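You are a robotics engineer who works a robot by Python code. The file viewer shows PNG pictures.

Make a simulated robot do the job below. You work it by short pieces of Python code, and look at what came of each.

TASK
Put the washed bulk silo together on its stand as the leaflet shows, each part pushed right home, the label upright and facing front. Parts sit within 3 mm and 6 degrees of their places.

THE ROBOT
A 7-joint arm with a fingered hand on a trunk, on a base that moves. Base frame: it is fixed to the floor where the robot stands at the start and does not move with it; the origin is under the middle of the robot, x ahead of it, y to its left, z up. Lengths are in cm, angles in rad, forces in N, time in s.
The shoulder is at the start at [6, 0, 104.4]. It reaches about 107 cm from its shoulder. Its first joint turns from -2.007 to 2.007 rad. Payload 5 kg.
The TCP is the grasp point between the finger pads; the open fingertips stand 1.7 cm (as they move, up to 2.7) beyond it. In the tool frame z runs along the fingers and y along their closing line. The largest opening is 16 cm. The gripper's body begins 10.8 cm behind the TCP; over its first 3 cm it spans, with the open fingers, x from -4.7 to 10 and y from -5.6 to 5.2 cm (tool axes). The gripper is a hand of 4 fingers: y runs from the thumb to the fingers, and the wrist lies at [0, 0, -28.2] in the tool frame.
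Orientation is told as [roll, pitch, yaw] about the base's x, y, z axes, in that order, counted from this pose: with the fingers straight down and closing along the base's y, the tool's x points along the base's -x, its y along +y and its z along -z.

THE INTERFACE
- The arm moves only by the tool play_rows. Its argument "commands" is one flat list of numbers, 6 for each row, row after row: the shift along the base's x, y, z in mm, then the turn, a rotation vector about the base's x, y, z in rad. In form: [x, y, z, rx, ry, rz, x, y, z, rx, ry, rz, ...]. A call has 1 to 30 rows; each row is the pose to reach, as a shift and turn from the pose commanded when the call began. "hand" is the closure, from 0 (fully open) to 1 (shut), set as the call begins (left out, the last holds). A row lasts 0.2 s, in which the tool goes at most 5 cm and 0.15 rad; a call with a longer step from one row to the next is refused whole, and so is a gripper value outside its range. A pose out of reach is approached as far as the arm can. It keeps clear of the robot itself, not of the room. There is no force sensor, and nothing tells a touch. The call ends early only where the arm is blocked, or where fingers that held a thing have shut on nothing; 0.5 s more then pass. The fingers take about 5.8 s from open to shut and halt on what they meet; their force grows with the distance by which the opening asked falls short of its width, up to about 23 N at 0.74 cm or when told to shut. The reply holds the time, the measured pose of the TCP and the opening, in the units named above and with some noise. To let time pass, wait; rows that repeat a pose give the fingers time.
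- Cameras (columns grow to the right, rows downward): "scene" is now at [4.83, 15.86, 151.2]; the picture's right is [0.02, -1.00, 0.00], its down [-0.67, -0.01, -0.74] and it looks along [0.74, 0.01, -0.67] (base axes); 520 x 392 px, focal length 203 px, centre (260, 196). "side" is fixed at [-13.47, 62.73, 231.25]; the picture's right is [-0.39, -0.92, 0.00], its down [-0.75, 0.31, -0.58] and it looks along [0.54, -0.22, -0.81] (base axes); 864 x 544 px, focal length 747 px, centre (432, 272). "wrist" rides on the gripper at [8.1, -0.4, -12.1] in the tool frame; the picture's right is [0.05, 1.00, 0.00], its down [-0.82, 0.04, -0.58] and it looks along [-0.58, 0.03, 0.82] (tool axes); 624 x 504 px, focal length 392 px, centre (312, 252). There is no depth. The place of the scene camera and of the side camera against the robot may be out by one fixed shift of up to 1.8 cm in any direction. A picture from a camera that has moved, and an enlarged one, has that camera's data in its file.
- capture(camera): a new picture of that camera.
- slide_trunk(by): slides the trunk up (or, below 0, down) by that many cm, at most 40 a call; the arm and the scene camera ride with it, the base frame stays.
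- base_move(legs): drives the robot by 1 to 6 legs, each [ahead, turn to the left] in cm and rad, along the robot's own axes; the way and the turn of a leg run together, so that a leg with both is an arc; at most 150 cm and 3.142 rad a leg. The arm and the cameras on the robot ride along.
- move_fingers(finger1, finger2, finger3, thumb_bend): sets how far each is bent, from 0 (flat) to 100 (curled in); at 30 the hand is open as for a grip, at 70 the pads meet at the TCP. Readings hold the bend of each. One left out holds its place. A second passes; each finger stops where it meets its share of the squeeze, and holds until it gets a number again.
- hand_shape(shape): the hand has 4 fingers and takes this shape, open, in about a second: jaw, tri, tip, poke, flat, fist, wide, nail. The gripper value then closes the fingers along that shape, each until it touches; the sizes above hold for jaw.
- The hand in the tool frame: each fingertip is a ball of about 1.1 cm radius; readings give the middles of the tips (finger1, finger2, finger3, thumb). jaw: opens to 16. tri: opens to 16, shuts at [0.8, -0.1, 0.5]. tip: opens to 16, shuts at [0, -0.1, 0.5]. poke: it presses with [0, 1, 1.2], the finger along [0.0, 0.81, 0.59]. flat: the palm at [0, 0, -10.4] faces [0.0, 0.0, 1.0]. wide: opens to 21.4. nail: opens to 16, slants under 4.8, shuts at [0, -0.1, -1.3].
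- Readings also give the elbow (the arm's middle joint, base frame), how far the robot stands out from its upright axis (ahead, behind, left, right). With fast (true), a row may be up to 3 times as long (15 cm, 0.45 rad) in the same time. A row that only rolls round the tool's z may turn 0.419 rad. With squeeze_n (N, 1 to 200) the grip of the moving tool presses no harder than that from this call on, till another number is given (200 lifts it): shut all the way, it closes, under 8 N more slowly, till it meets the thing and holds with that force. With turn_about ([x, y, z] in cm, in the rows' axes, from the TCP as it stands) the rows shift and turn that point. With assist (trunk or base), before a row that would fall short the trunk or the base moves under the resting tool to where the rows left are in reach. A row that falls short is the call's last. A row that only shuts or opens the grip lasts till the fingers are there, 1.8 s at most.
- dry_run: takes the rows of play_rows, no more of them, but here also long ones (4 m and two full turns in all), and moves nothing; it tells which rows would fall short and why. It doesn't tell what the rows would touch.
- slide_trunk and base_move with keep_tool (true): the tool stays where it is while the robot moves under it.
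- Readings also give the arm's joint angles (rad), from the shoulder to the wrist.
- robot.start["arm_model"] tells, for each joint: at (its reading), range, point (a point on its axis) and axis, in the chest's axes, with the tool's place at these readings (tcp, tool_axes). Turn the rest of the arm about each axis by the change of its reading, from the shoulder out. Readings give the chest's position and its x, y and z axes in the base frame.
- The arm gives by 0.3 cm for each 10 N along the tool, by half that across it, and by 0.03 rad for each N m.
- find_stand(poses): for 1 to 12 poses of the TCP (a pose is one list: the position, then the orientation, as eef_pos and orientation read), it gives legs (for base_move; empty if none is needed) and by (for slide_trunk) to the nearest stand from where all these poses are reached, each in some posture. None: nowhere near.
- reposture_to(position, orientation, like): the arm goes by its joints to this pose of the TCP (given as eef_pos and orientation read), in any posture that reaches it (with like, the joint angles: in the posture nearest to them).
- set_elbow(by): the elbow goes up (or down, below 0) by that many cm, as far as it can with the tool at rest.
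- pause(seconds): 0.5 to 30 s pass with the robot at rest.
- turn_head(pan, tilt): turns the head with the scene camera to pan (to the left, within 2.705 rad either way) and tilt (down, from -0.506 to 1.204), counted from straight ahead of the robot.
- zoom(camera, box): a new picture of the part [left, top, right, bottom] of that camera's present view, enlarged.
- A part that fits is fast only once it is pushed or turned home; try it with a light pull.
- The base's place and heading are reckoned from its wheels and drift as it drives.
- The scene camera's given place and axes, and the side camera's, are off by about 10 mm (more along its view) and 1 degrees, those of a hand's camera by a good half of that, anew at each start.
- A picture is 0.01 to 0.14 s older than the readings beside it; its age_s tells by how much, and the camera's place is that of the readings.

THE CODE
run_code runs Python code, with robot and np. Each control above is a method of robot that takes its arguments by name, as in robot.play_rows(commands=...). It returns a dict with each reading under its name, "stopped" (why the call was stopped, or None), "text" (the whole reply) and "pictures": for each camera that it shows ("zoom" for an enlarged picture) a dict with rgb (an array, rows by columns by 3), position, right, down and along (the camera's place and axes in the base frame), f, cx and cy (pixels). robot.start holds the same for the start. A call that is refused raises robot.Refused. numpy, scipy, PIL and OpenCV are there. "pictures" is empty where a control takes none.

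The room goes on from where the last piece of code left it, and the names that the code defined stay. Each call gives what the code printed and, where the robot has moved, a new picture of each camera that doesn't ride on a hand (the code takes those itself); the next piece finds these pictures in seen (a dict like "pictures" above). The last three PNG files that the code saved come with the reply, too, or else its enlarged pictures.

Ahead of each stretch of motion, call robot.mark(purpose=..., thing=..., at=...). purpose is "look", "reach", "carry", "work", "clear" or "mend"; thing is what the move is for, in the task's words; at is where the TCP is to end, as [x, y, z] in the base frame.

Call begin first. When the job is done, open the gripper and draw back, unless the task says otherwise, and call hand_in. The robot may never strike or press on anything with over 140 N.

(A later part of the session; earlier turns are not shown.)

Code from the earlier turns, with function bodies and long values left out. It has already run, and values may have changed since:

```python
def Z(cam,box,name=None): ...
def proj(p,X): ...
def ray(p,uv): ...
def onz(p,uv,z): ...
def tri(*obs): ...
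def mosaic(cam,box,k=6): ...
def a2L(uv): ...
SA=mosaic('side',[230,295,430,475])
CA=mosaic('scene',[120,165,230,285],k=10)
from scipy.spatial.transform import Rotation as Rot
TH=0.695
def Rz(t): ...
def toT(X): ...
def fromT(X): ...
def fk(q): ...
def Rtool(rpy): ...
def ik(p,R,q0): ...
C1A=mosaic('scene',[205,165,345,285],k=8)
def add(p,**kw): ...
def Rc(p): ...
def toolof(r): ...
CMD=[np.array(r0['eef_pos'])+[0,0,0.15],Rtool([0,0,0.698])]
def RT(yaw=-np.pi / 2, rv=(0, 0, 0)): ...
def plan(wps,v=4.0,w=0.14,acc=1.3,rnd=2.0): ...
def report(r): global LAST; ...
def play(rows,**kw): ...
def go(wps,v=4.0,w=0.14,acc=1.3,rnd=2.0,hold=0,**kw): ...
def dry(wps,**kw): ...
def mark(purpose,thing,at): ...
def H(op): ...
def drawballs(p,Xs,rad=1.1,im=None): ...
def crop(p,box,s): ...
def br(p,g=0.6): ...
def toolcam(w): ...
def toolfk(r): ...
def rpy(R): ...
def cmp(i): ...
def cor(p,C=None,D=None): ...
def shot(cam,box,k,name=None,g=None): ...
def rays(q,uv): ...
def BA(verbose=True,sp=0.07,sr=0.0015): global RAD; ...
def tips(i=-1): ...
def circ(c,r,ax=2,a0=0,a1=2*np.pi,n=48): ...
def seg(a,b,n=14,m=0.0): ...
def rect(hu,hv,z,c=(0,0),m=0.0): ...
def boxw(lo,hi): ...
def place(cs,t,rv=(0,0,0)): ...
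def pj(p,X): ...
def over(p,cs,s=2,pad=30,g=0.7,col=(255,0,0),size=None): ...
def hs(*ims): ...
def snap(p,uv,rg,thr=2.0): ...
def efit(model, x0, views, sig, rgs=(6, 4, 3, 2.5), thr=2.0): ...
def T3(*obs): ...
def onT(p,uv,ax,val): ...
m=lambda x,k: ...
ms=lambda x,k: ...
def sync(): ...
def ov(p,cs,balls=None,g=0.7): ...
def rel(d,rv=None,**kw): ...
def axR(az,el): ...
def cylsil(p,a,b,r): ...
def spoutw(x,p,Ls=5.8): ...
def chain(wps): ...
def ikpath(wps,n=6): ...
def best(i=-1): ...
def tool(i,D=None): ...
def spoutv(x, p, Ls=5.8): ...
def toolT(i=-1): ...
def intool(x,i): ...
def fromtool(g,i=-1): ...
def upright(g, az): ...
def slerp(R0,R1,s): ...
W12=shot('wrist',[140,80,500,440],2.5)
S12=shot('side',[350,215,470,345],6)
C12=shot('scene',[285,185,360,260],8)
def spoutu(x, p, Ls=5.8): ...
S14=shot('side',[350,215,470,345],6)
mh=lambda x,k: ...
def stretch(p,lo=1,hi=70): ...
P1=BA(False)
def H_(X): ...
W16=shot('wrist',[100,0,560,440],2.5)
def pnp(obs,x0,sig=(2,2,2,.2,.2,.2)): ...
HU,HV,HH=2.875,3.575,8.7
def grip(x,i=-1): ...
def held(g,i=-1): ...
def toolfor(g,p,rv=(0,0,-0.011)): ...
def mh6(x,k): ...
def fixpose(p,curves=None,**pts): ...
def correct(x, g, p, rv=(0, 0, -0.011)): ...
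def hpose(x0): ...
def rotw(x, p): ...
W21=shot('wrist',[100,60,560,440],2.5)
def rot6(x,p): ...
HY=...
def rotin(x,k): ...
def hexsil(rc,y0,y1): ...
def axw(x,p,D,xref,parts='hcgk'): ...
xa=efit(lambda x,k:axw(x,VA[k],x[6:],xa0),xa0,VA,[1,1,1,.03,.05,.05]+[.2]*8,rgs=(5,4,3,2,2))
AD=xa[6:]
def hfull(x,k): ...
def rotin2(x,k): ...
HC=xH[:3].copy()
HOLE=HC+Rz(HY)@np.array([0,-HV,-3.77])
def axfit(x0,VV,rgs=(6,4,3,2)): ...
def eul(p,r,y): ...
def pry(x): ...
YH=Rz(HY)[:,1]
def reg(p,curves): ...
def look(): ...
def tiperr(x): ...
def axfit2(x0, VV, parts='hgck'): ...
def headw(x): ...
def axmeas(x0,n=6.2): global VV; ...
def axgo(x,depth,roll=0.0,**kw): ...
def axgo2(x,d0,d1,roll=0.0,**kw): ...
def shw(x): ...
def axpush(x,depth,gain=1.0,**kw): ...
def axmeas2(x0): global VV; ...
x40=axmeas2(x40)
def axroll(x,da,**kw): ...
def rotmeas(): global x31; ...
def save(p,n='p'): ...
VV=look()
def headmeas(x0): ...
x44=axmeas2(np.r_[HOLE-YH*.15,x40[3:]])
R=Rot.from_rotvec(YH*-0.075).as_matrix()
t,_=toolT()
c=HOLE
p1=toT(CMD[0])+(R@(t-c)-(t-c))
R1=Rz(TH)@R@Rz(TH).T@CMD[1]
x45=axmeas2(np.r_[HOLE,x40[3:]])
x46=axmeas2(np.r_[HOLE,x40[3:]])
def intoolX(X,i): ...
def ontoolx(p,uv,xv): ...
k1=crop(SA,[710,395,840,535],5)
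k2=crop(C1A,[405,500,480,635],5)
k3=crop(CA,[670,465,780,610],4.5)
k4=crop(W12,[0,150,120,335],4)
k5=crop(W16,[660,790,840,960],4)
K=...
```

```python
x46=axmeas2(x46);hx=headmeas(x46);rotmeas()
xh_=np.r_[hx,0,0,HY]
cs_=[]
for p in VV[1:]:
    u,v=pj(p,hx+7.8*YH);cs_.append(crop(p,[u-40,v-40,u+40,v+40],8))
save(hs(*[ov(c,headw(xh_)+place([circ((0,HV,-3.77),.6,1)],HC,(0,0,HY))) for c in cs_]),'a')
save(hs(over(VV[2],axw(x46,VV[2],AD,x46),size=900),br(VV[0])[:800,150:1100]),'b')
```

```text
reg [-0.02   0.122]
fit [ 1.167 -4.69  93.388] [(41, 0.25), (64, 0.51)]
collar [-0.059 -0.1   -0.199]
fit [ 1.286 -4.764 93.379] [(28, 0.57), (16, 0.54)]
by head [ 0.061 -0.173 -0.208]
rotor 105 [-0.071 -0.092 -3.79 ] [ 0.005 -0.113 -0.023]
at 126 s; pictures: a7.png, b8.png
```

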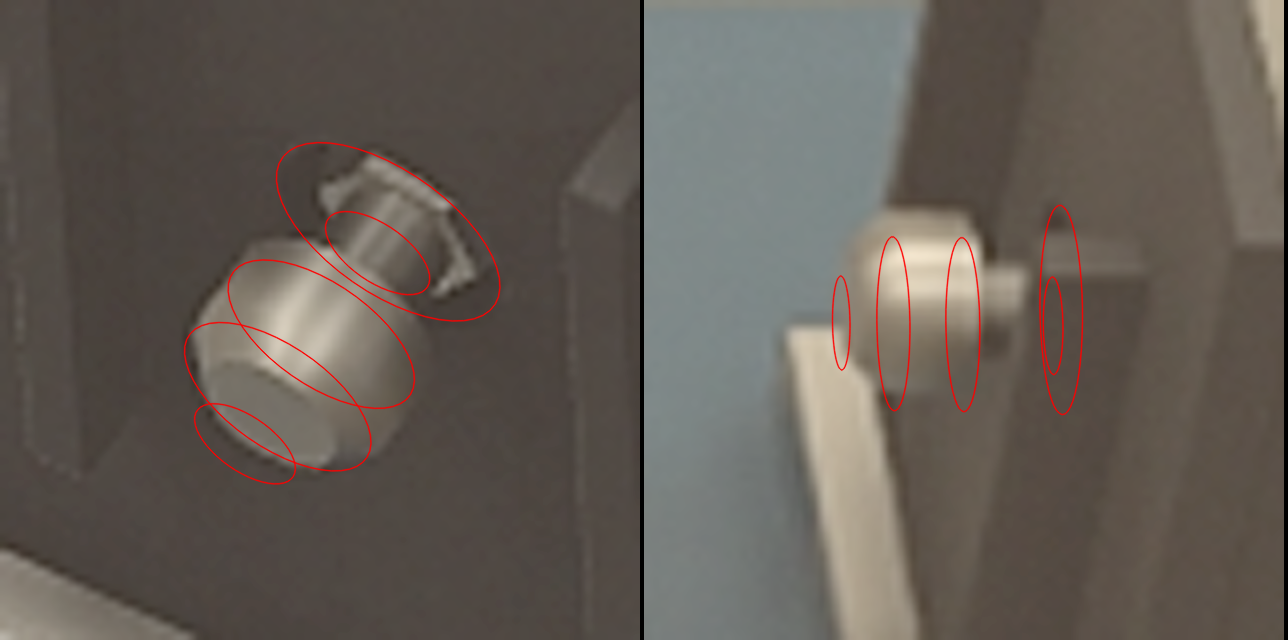

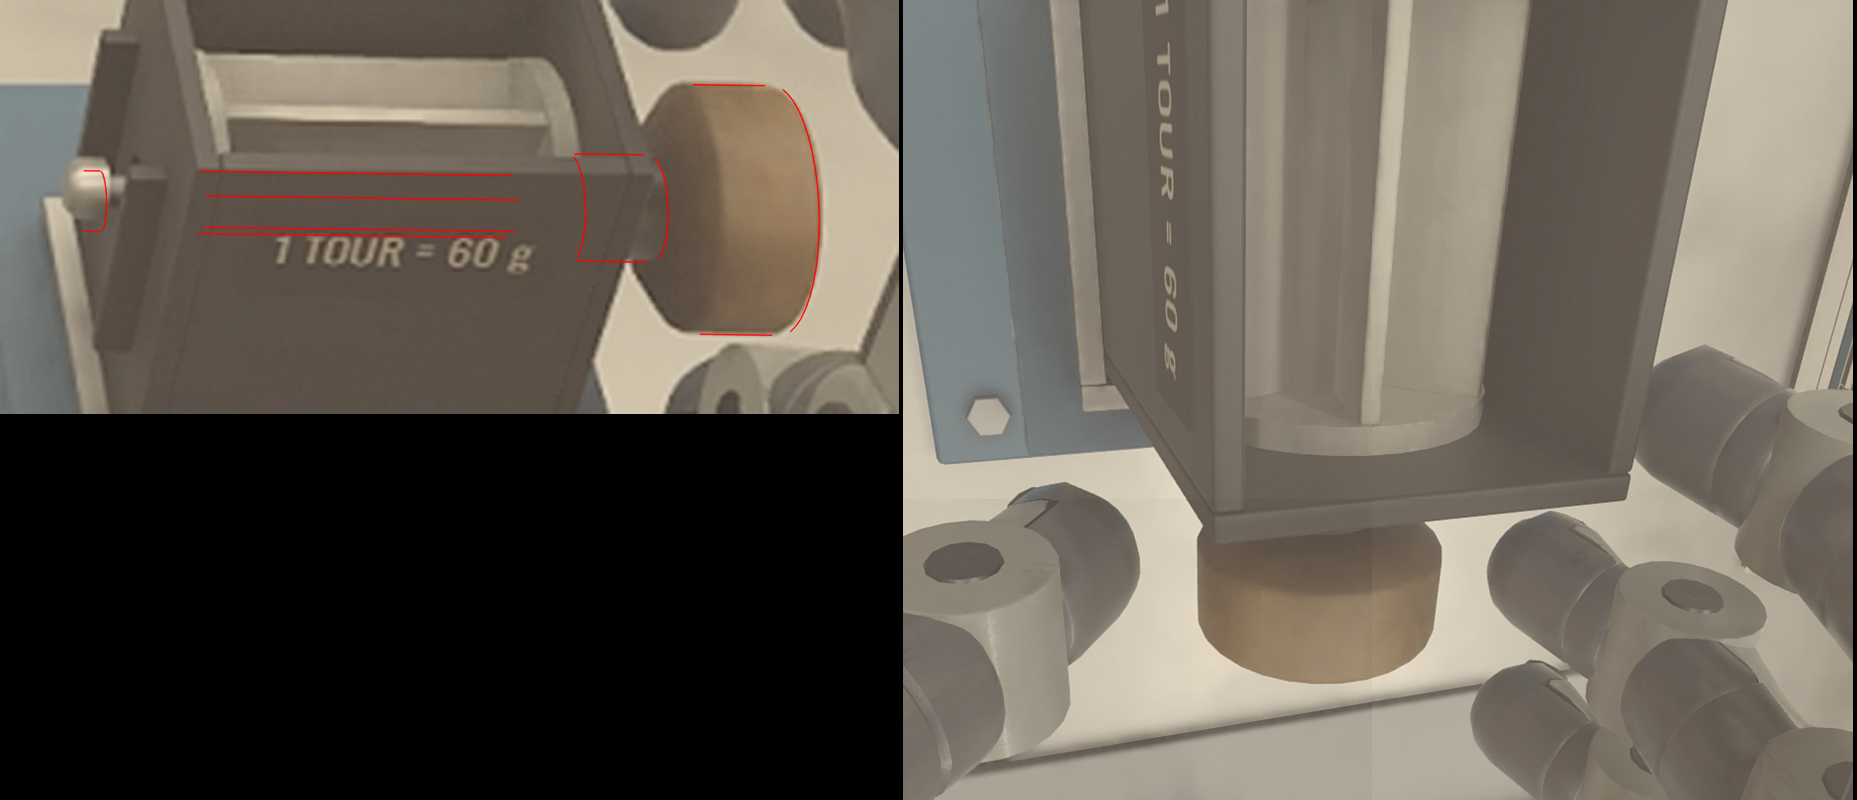

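```python
mark('work','axle',toT(CMD[0])+YH*0.8)
t,R=toolT();print('end face in tool',(HOLE-YH*(3.75+.15)+[0,0,-.2]-t)@R)
report(robot.move_fingers(finger3=68))
if LAST['fingertips'][2][1]>1.9: report(robot.pause(seconds=0.6))
f3=(toT(tips())[2]-HOLE)@Rz(HY);print('f3 rel hole',f3)
VV=look();save(hs(ov(VV[2],axw(x46,VV[2],AD,x46),[2])[100:400,50:550].repeat(2,0).repeat(2,1),br(VV[0])[300:,350:1100]),'b')
print(onT(W21,(177,645),2,83.0),xa[1])
```

```text
end face in tool [-1.694  0.627  1.066]
stop None | T [ 0.352 -6.919 94.47 ] cmd [ 0.335 -6.883 94.468] rot err [ 0.001 -0.002  0.005] open 8.99 clock 127.7
  tips [[3.0, 6.0, 0.58], [-0.05, 4.48, 0.61], [-3.05, 3.52, 0.8], [0.07, -3.98, 0.38]] bend [45.0, 53.0, 57.0, 56.0] q [0.297, 0.15, -0.009, 2.084, 0.119, 0.766, -0.695] chest z 104.37
stop None | T [ 0.352 -6.919 94.46 ] cmd [ 0.335 -6.883 94.468] rot err [ 0.001 -0.002  0.005] open 8.99 clock 128.3
  tips [[3.0, 6.0, 0.58], [-0.05, 4.48, 0.61], [-2.96, 2.91, 0.79], [0.07, -3.98, 0.38]] bend [45.0, 53.0, 60.0, 56.0] q [0.297, 0.15, -0.009, 2.084, 0.119, 0.766, -0.695] chest z 104.37
f3 rel hole [ 2.087 -5.265  0.612]
reg [-0.16   0.117]
[  1.983 -33.943  83.   ] -29.639782050211615
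at 128 s; pictures: scene, side, b9.png
```

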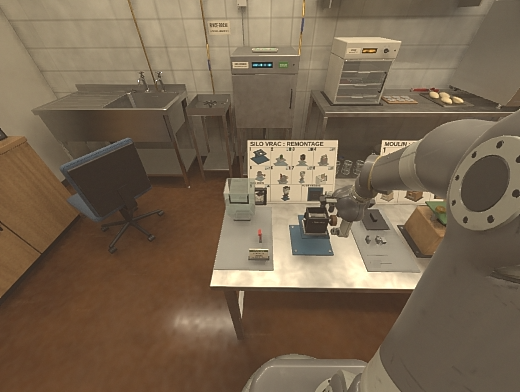

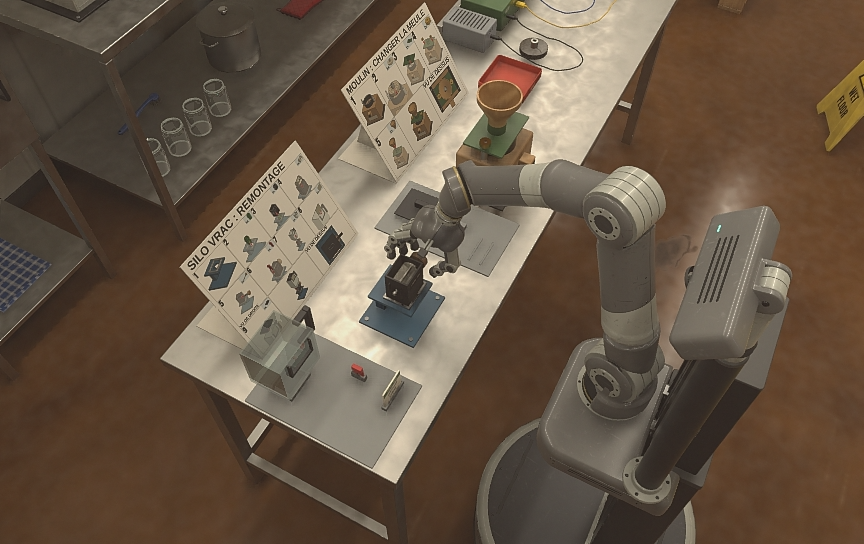

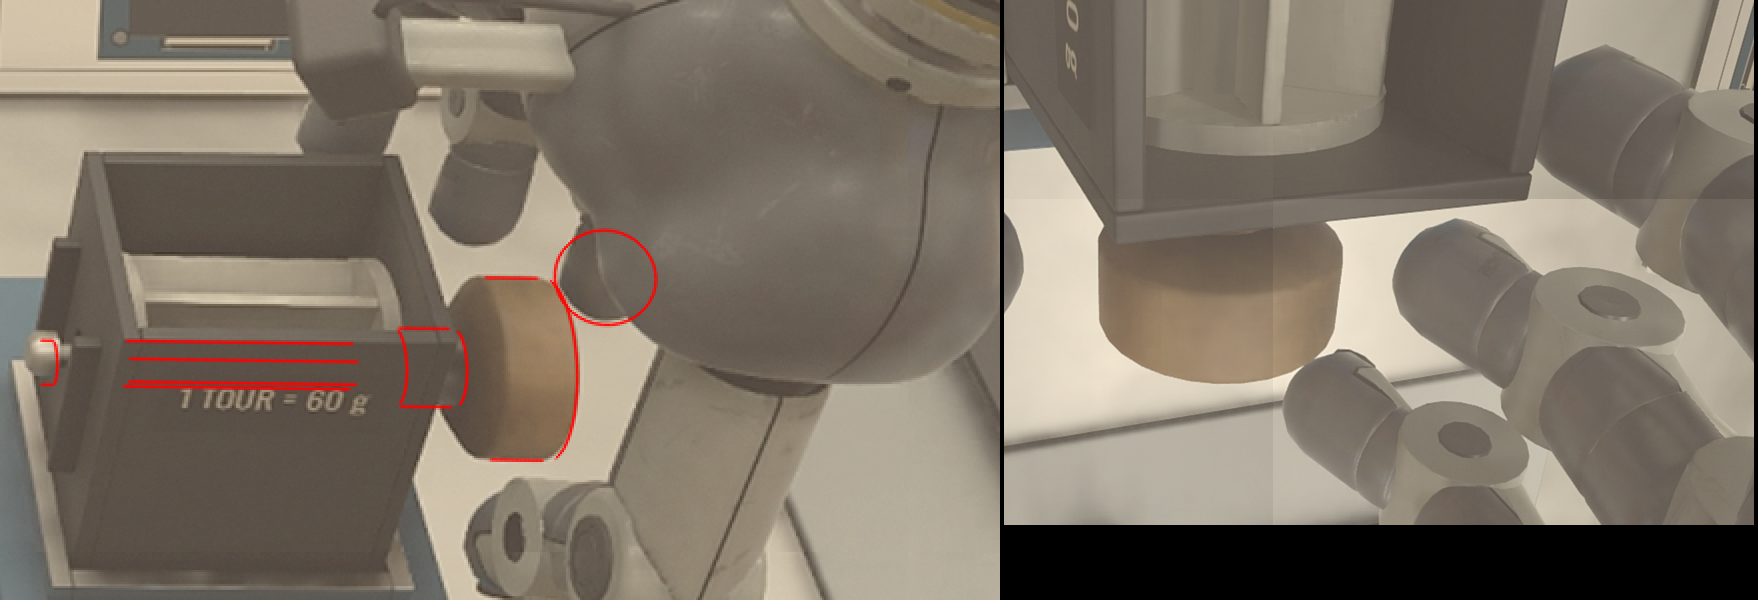

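```python
rel((0,0,-0.1),hold=3,squeeze_n=200)
print('f3 rel hole',(toT(tips())[2]-HOLE)@Rz(HY))
rel(YH*0.7,v=0.25,acc=0.2)
print('f3 rel hole',(toT(tips())[2]-HOLE)@Rz(HY))
VV=look();hx=headmeas(np.r_[HOLE]);rotmeas()
def shhead(hx):
    cs_=[]
    for p in VV[1:]:
        u,v=pj(p,HOLE+7.8*YH);cs_.append(crop(p,[u-40,v-40,u+40,v+40],6))
    return hs(*[ov(c,headw(np.r_[hx,0,0,HY])[:2]) for c in cs_])
save(hs(shhead(hx),br(VV[0])[350:,350:1000]),'a')
```

```text
stop None | T [ 0.413 -6.879 94.32 ] cmd [ 0.335 -6.883 94.368] rot err [ 0.001 -0.002  0.005] open 9.0 clock 129.2
  tips [[3.0, 6.0, 0.58], [-0.05, 4.48, 0.61], [-2.99, 1.59, 0.69], [0.07, -3.98, 0.38]] bend [45.0, 53.0, 68.0, 56.0] q [0.297, 0.152, -0.009, 2.084, 0.12, 0.763, -0.695] chest z 104.37
f3 rel hole [ 0.85  -5.251  0.196]
stop None | T [ 0.331 -6.133 94.15 ] cmd [ 0.347 -6.184 94.368] rot err [-0.001 -0.002  0.005] open 9.0 clock 130.4
  tips [[3.0, 6.0, 0.58], [-0.05, 4.48, 0.61], [-2.99, 1.59, 0.69], [0.07, -3.98, 0.38]] bend [45.0, 53.0, 68.0, 56.0] q [0.284, 0.147, -0.005, 2.091, 0.117, 0.754, -0.674] chest z 104.37
f3 rel hole [ 0.807 -4.535  0.146]
reg [0.04  0.097]
fit [ 1.185 -4.665 93.623] [(31, 0.69), (21, 0.15)]
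by head [-0.041 -0.076  0.036]
rotor 101 [-0.074 -0.073 -3.801] [-0.002 -0.118 -0.021]
at 130 s; pictures: scene, side, a10.png
```

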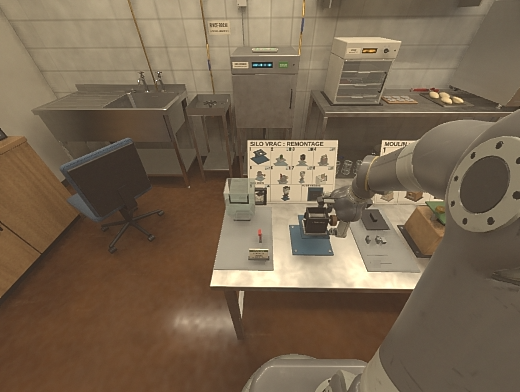

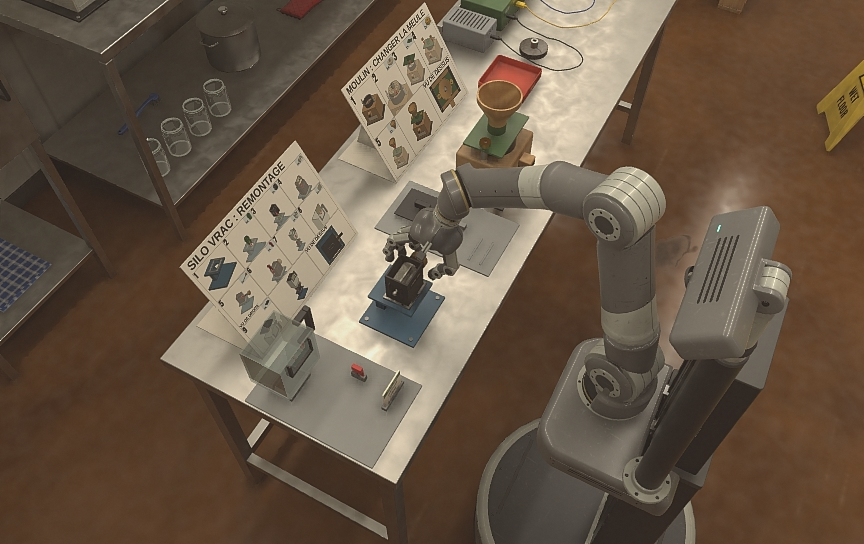

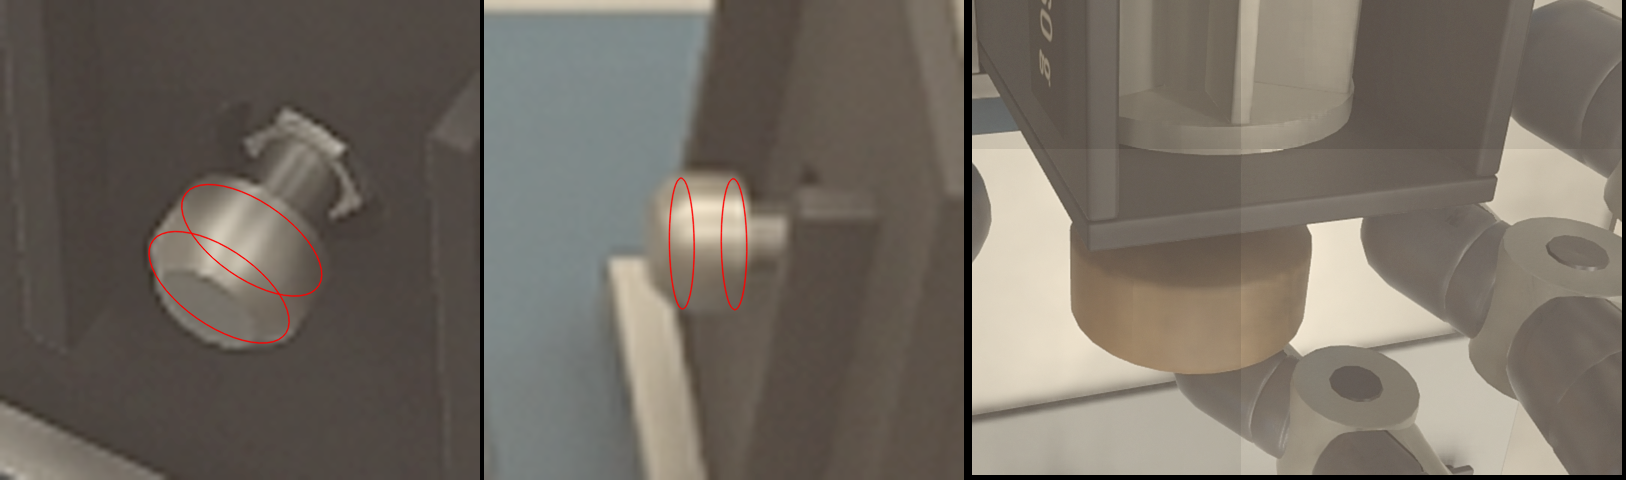

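```python
R=Rot.from_rotvec(YH*0.12).as_matrix();t,_=toolT();c=HOLE+[0,0,-.15];p0=toT(CMD[0])+YH*.35;R1=Rz(TH)@R@Rz(TH).T@CMD[1]
go([(p0,CMD[1]),(p0+(R@(t-c)-(t-c)),R1)],v=0.2,w=0.04,acc=0.15,rnd=0)
print('f3 rel hole',(toT(tips())[2]-HOLE)@Rz(HY))
VV=look();hx=headmeas(np.r_[HOLE]);rotmeas();im1=shhead(hx)
mark('clear','axle',toT(CMD[0])+[0,-1,8])
rel(-YH*1.0,v=0.4,acc=0.2)
VV=look();hx=headmeas(np.r_[HOLE]);rotmeas()
save(hs(im1,shhead(hx)),'a')
```

```text
stop None | T [ 0.426 -6.004 94.33 ] cmd [ 0.455 -5.835 94.473] rot err [-0.003 -0.001  0.005] open 9.0 clock 132.3
  tips [[3.0, 6.0, 0.58], [-0.05, 4.48, 0.61], [-2.98, 1.41, 0.58], [0.02, -4.06, 0.35]] bend [45.0, 53.0, 68.0, 56.0] q [0.25, 0.208, -0.017, 1.981, -0.033, 0.935, -0.607] chest z 104.37
f3 rel hole [ 0.688 -4.387  0.187]
reg [-0.116  0.007]
fit [ 1.162 -4.626 93.572] [(30, 0.69), (18, 0.24)]
by head [-0.065 -0.037 -0.015]
rotor 108 [-0.049 -0.04  -3.825] [-0.001 -0.129 -0.009]
stop None | T [ 0.447 -6.868 94.45 ] cmd [ 0.437 -6.835 94.473] rot err [ 0.    -0.001  0.007] open 9.02 clock 133.5
  tips [[3.0, 6.0, 0.58], [-0.05, 4.48, 0.61], [-2.95, 1.37, 0.68], [0.02, -4.06, 0.35]] bend [45.0, 53.0, 68.0, 56.0] q [0.262, 0.213, -0.021, 1.972, -0.03, 0.944, -0.632] chest z 104.37
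reg [-0.067 -0.132]
fit [ 1.168 -4.647 93.598] [(30, 0.44), (19, 0.35)]
by head [-0.058 -0.058  0.011]
rotor 108 [-0.046 -0.042 -3.815] [ 0.001 -0.134 -0.011]
at 134 s; pictures: scene, side, a11.png
```

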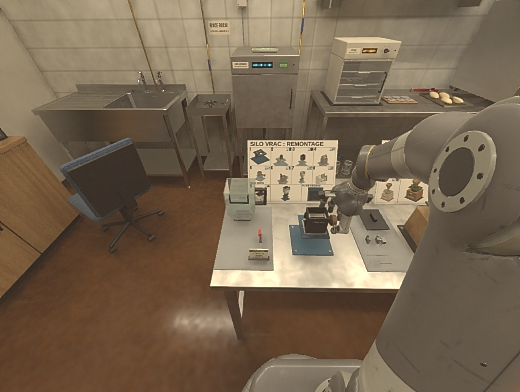

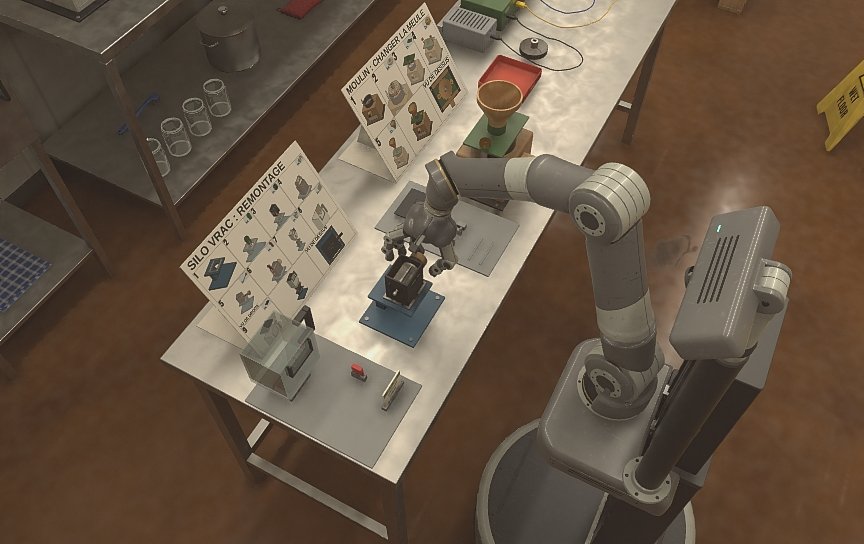

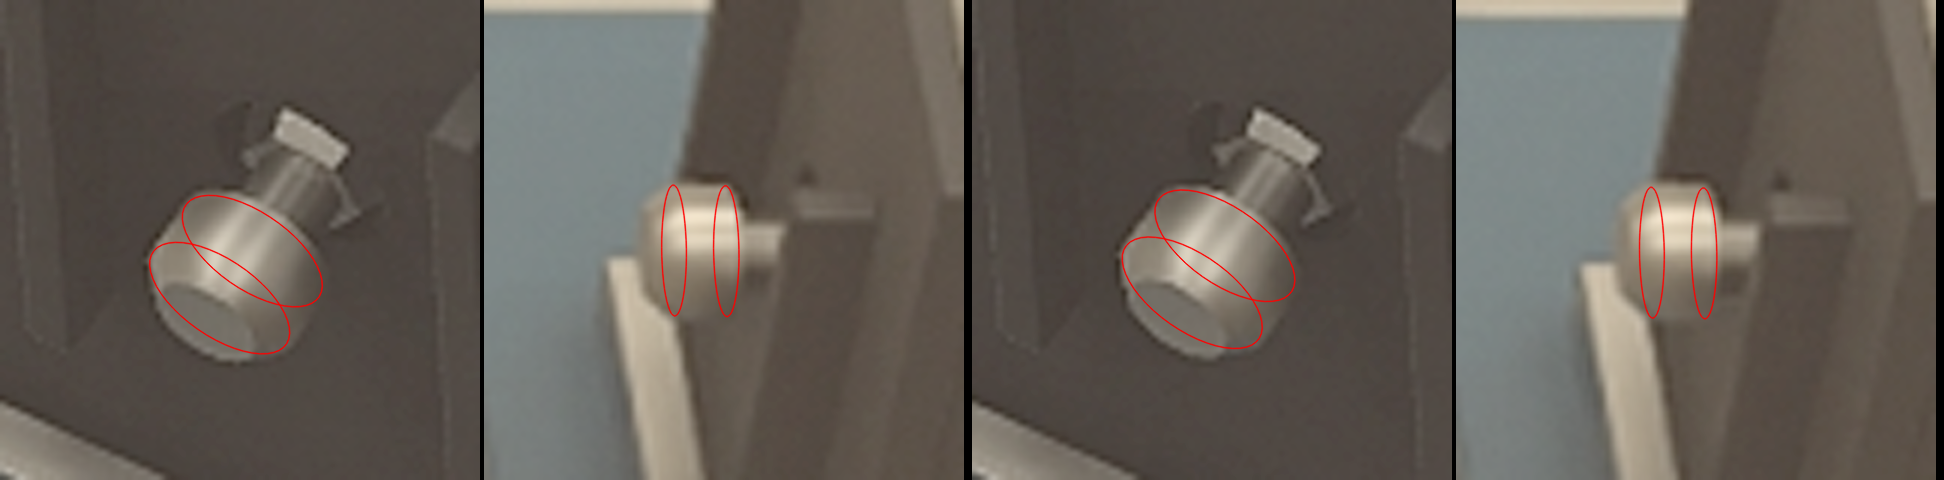

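```python
CL=np.array([1.935,19.835,85.82]);pc=CL+[-0.03,0.07,-0.54+0.56]
p0=toT(CMD[0])
rel((0,-0.3,7.5),v=2.5,acc=0.9)
mark('reach','clip',pc)
report(robot.move_fingers(finger1=61,finger2=61,finger3=50,thumb_bend=61))
YC=-np.pi/2-0.005
go([((0,8,102.5),slerp(CMD[1],RT(YC),.6)),(pc+[-1.2,0,13],RT(YC)),(pc+[0,0,3],RT(YC))],v=3.2,acc=1.0);cmp(-1)
def clipw(x,full=True):
    cs=boxw((-1.215,-.5,-1.17),(1.215,.5,0))
    if full: cs+=boxw((-1.275,-.5,-3.15),(1.275,-.11,-1.42))+boxw((-1.275,-.5,-5.27),(-.36,-.11,-3.15))+boxw((.36,-.5,-5.27),(1.275,-.11,-3.15))
    return place(cs,x[:3],x[3:6])
xc=np.r_[CL,0,0,-.005]
W47=shot('wrist',[100,0,624,440],2.5);S47=shot('side',[290,300,420,420],6)
save(hs(ov(W47,clipw(xc),[0,1,2,3]),br(S47)),'a');print(toT(tips()))
```

```text
stop None | T [  0.461  -7.101 101.91 ] cmd [  0.437  -7.135 101.973] rot err [ 0.    -0.001  0.007] open 9.02 clock 135.1
  tips [[3.0, 6.0, 0.58], [-0.05, 4.48, 0.61], [-2.95, 1.37, 0.68], [0.02, -4.06, 0.35]] bend [45.0, 53.0, 68.0, 56.0] q [0.26, 0.134, -0.03, 1.866, -0.127, 1.162, -0.656] chest z 104.37
stop None | T [  0.468  -7.094 101.87 ] cmd [  0.437  -7.135 101.973] rot err [ 0.    -0.001  0.007] open 5.28 clock 136.4
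  tips [[3.06, 2.97, 0.58], [0.04, 2.89, 0.58], [-3.01, 3.9, 0.66], [-0.03, -3.19, 0.4]] bend [60.0, 61.0, 56.0, 61.0] q [0.26, 0.134, -0.03, 1.866, -0.127, 1.162, -0.656] chest z 104.37
stop None | T [ 1.925 19.983 88.59 ] cmd [ 1.905 19.905 88.84 ] rot err [ 0.001  0.002 -0.001] open 5.18 clock 139.7
  tips [[3.05, 2.85, 0.54], [0.04, 2.89, 0.58], [-2.93, 5.04, 0.61], [-0.03, -3.19, 0.4]] bend [61.0, 61.0, 50.0, 61.0] q [-0.183, 0.461, 0.166, 1.763, -0.382, 1.084, 0.101] chest z 104.37
-1 read [ 1.925 19.983 88.59 ] [-0.002, 0.001, -1.577]
-1 cam  [ 1.896 19.979 88.549] [-0.0023, -0.0013, -1.5769]
-1 fk   [ 1.938 20.122 88.607] [-0.0017, 0.0014, -1.5762]
[33.22, -2.01, 104.37] [[0.7665, 0.6422, 0.0], [-0.6422, 0.7665, -0.0002], [-0.0001, 0.0001, 1.0]]
[[ 4.765 23.074 88.074]
 [ 4.787 20.064 88.033]
 [ 6.919 17.081 87.997]
 [-1.293 20.03  88.225]]
at 140 s; pictures: scene, side
```

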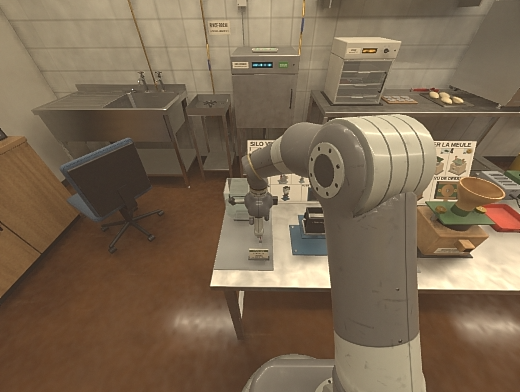

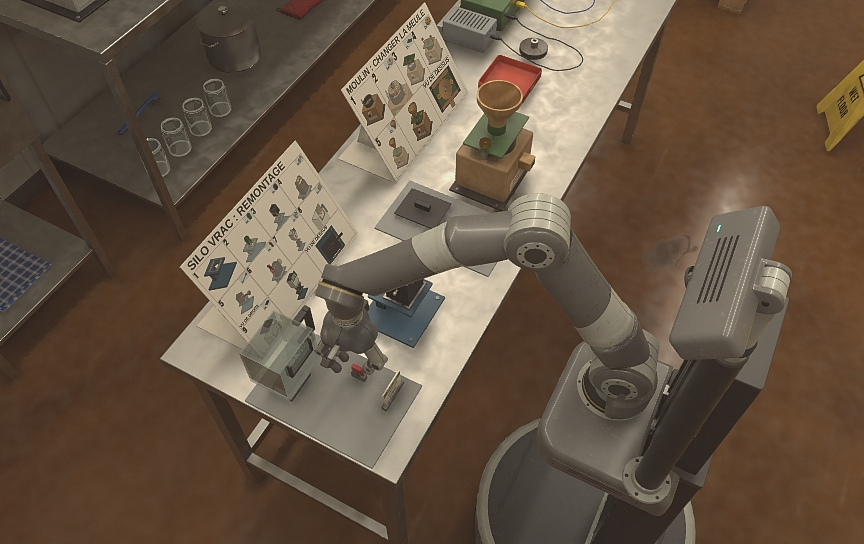

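```python
import os,glob
print(len(os.listdir('.')),[f for f in os.listdir('.') if not f[0].isdigit()])
save(hs(ov(W47,clipw(xc),[0,1,2,3]),br(S47)),'a')
```

```text
22 ['now.json', '.link', 'b4.png', 'a11.png', 'a2.png', '.new', 'a12.png', 'a.png', '.mark', 'c.png', 'a7.png', '.shown', 'a10.png', 'b9.png', 'b8.png', 'printed.txt', 'd6.png', 'pics', 'b3.png', 'c5.png', 'b1.png', 'b.png']
at 140 s; pictures: none, as the robot has not moved
```

```python
W47=shot('wrist',[100,0,624,440],2.5);S47=shot('side',[290,300,420,420],6)
save(ov(W47,clipw(xc),[0,1,2,3]),'w');save(br(S47),'s')
```

```text
at 140 s; pictures: w14.png, s15.png
```

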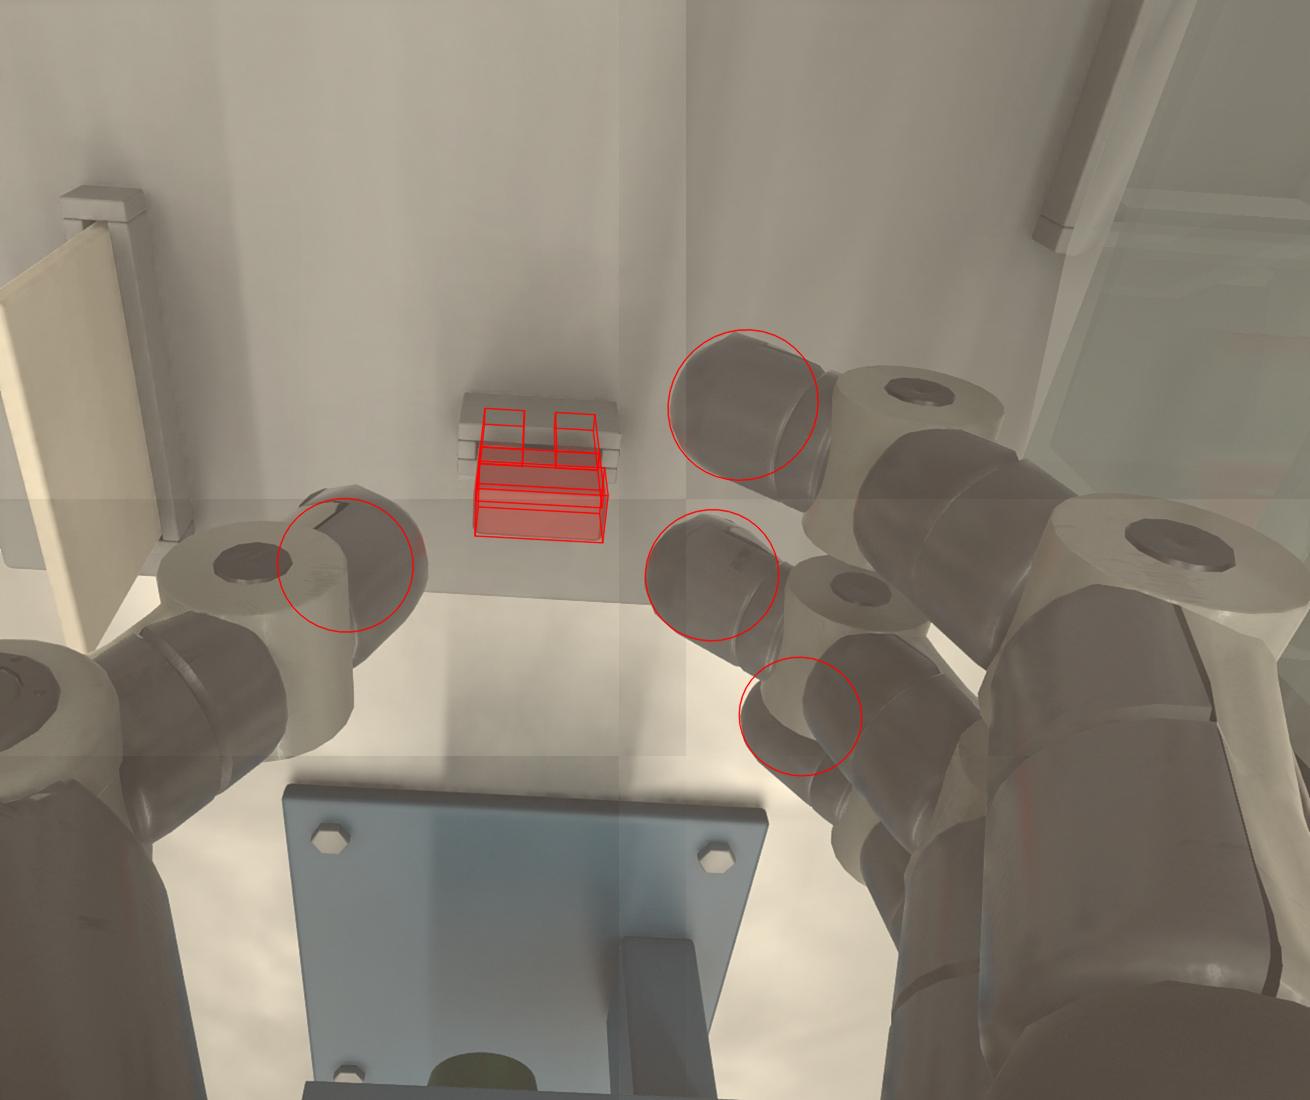

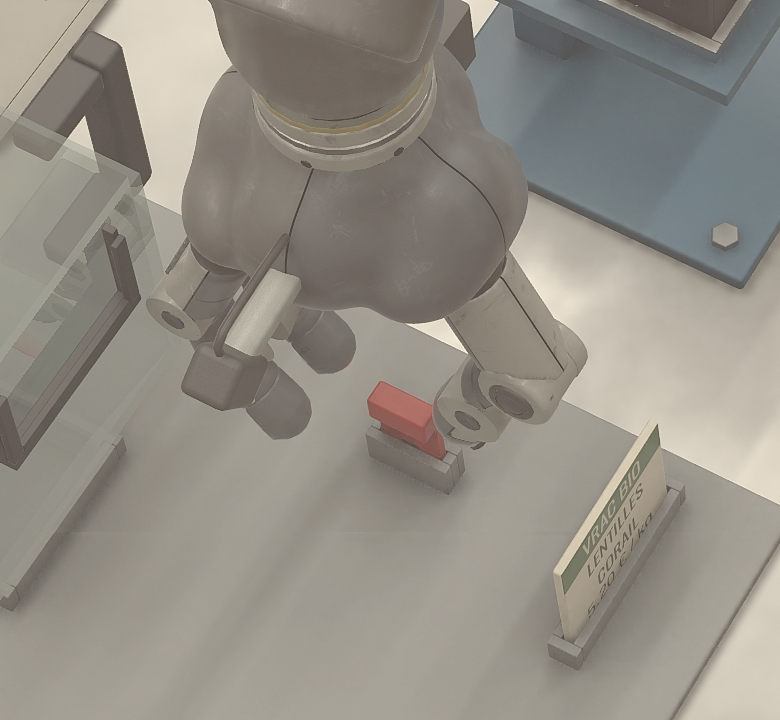

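```python
print(CMD, toolT(), pc, xc)
```

```text
[array([66.624, 47.707, 88.84 ]), array([[-0.637,  0.771, -0.   ],
       [ 0.771,  0.637, -0.   ],
       [ 0.   , -0.   , -1.   ]])] (array([ 1.898, 20.041, 88.619]), array([[ 0.006,  1.   , -0.002],
       [ 1.   , -0.006,  0.   ],
       [ 0.   , -0.002, -1.   ]])) [ 1.905 19.905 85.84 ] [ 1.935 19.835 85.82   0.     0.    -0.005]
at 140 s; pictures: none, as the robot has not moved
```

```python
W=shot('wrist',[0,0,624,504],1.5)
save(ov(W,clipw(xc),balls=[0,1,2,3]),'w')
S=shot('side',[180,120,560,500],2.5);save(br(S,0.8),'s')
C=shot('scene',[0,0,520,392],2);save(br(C,0.8),'c')
print(LAST['text'])
```

```text
clock: 139.7
eef_pos: [66.59, 47.78, 88.59]
orientation: [-0.002, 0.001, -0.882]
opening: 5.18
shape: fingers
bend: [61.0, 61.0, 50.0, 61.0]
fingertips: [[3.05, 2.85, 0.54], [0.04, 2.89, 0.58], [-2.93, 5.04, 0.61], [-0.03, -3.19, 0.4]]
joint angles: [-0.183, 0.461, 0.166, 1.763, -0.382, 1.084, 0.101]
elbow: [50.44, 18.22, 137.05]
joints allow a turn about the tool's z of: [4.887, -3.491]
trunk travel left (down, up): [-65.3, 33.7]
robot x, y, heading: [33.03, -2.35, 0.699]
stands out: [66.3, 30.2, 34.5, 34.5]
chest position: [33.22, -2.01, 104.37]
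chest axes: [[0.7665, 0.6422, 0.0], [-0.6422, 0.7665, -0.0002], [-0.0001, 0.0001, 1.0]]
head pan, tilt: [0.019, 0.733]
at 140 s; pictures: w16.png, s17.png, c18.png
```

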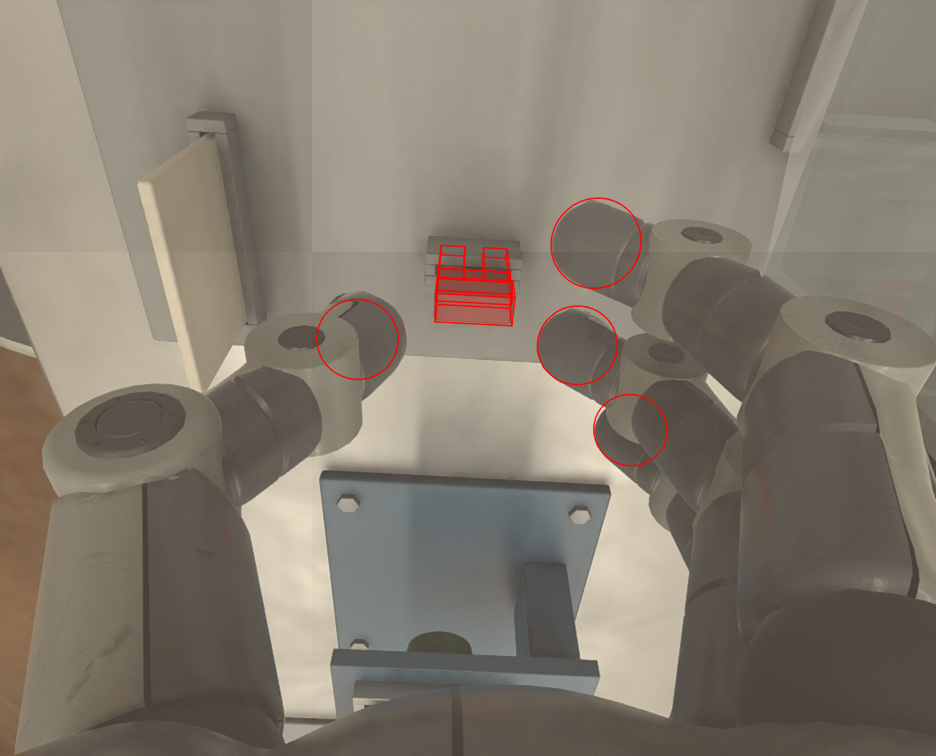

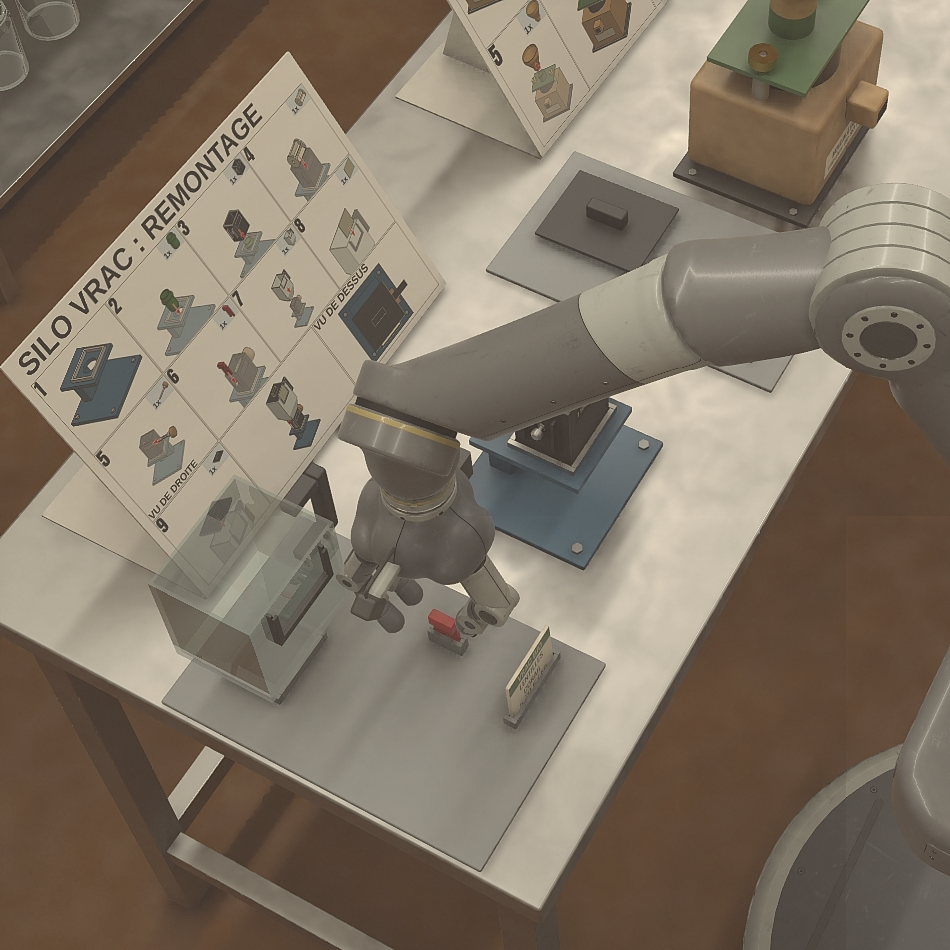

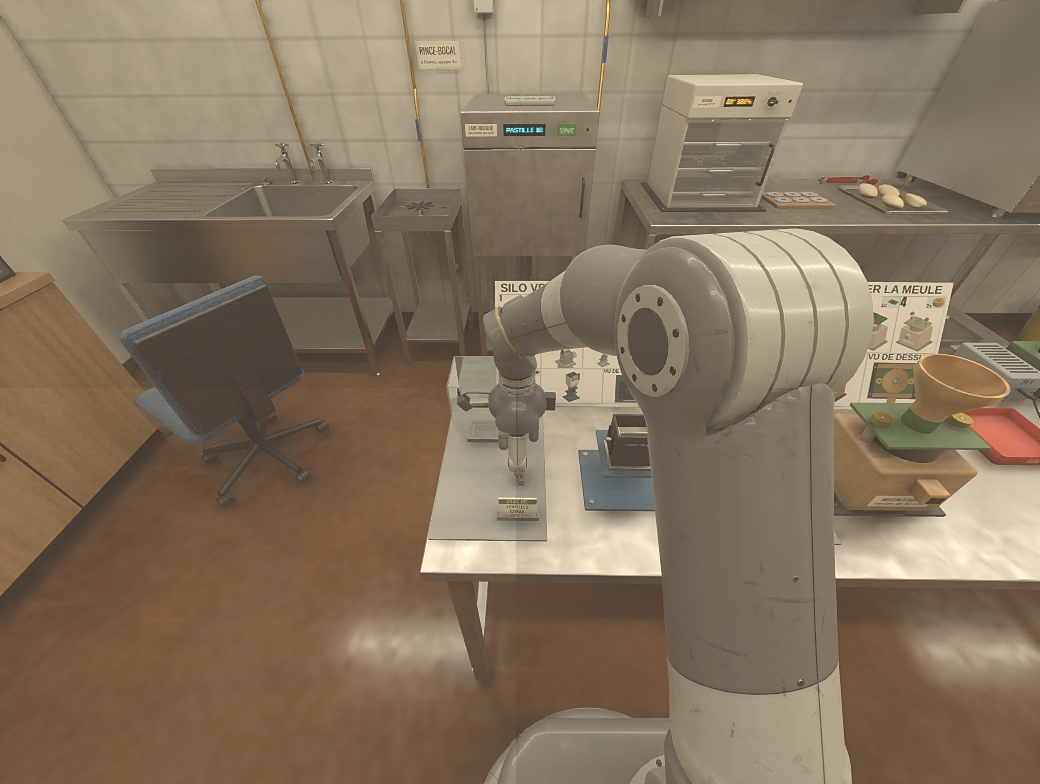

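```python
mark('reach','red clip',pc)
d=pc-toolT()[0];print(d)
rel(d,v=2.0,acc=0.8)
W=shot('wrist',[180,100,460,300],3.5)
save(ov(W,clipw(xc),balls=[0,1,2,3]),'w')
print([toT(t) for t in tips()],toolT()[0])
```

```text
[ 0.007 -0.136 -2.779]
stop None | T [ 1.87  19.808 85.9  ] cmd [ 1.912 19.769 86.061] rot err [ 0.001  0.002 -0.001] open 5.18 clock 140.9
  tips [[3.05, 2.85, 0.54], [0.04, 2.89, 0.58], [-2.93, 5.04, 0.61], [-0.03, -3.19, 0.4]] bend [61.0, 61.0, 50.0, 61.0] q [-0.183, 0.496, 0.161, 1.789, -0.368, 1.012, 0.126] chest z 104.37
[array([ 4.671, 22.855, 85.361]), array([ 4.693, 19.845, 85.317]), array([ 6.825, 16.862, 85.28 ]), array([-1.387, 19.811, 85.508])] [ 1.804 19.821 85.902]
at 141 s; pictures: scene, side, w19.png
```

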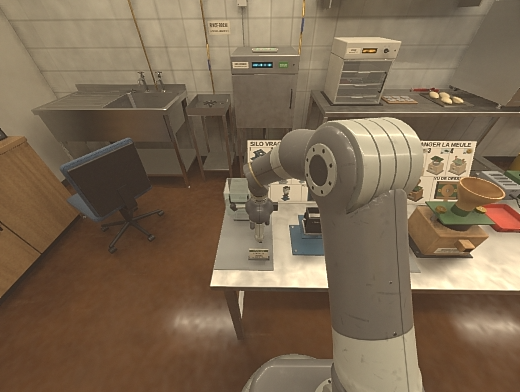

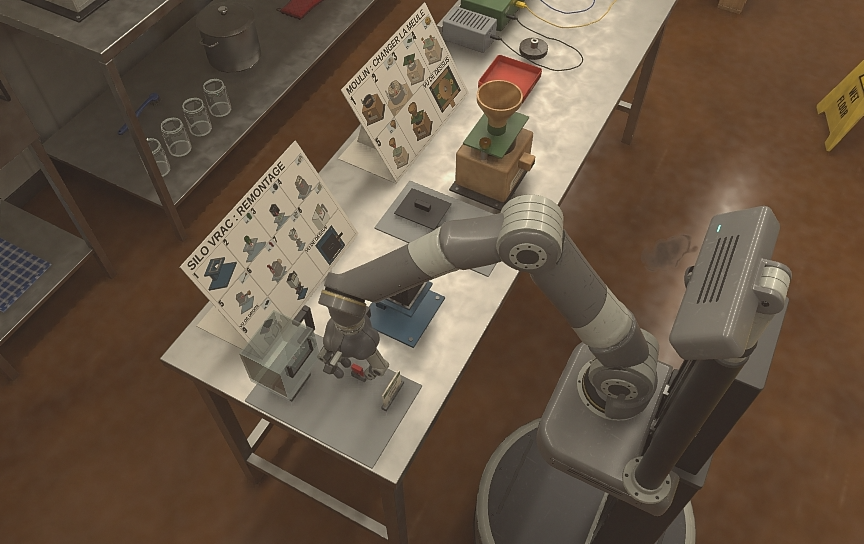

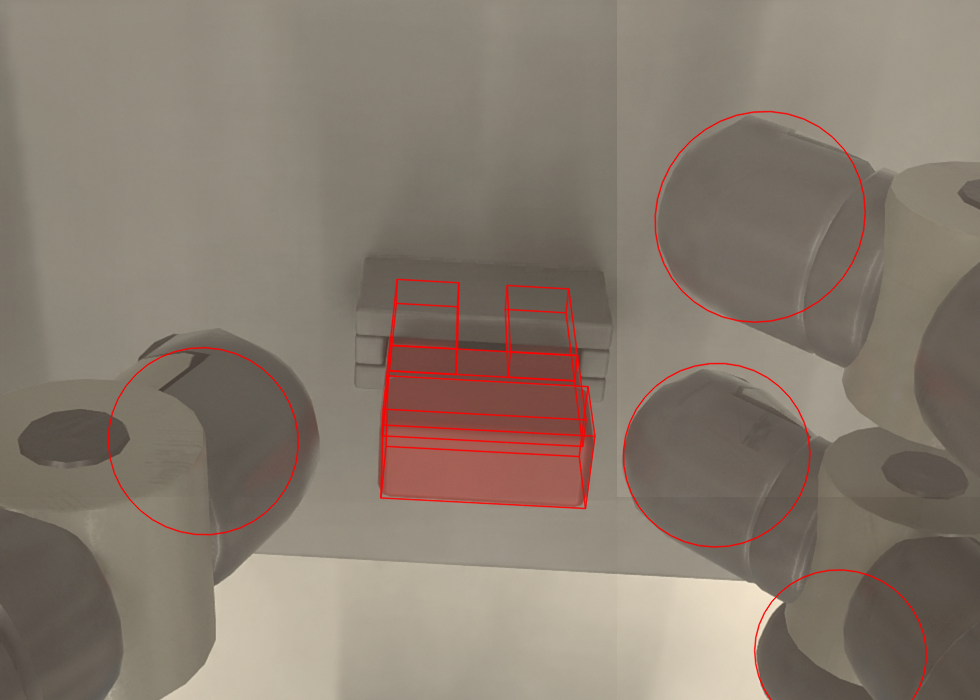

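```python
rel((0.05,0.08,-0.04),squeeze_n=8)
report(robot.move_fingers(finger2=68,thumb_bend=66))
W=shot('wrist',[180,100,460,300],3.5)
save(ov(W,clipw(xc),balls=[0,1,2,3]),'w')
print([toT(t) for t in tips()],toolT()[0])
```

```text
stop None | T [ 1.886 19.795 85.9  ] cmd [ 1.962 19.849 86.021] rot err [ 0.002  0.002 -0.001] open 5.18 clock 141.1
  tips [[3.05, 2.85, 0.54], [0.04, 2.89, 0.58], [-2.93, 5.04, 0.61], [-0.03, -3.19, 0.4]] bend [61.0, 61.0, 50.0, 61.0] q [-0.183, 0.496, 0.161, 1.789, -0.368, 1.011, 0.127] chest z 104.37
stop None | T [ 1.877 19.816 85.89 ] cmd [ 1.962 19.849 86.021] rot err [ 0.002 -0.    -0.002] open 4.4 clock 142.4
  tips [[3.05, 2.85, 0.54], [0.01, 2.35, 0.83], [-2.93, 5.04, 0.61], [-0.02, -2.19, 0.54]] bend [61.0, 63.0, 50.0, 66.0] q [-0.183, 0.496, 0.161, 1.789, -0.368, 1.011, 0.127] chest z 104.37
[array([ 4.688, 22.859, 85.355]), array([ 4.169, 19.823, 85.06 ]), array([ 6.84 , 16.865, 85.274]), array([-0.371, 19.821, 85.353])] [ 1.819 19.826 85.892]
at 142 s; pictures: scene, side, w20.png
```

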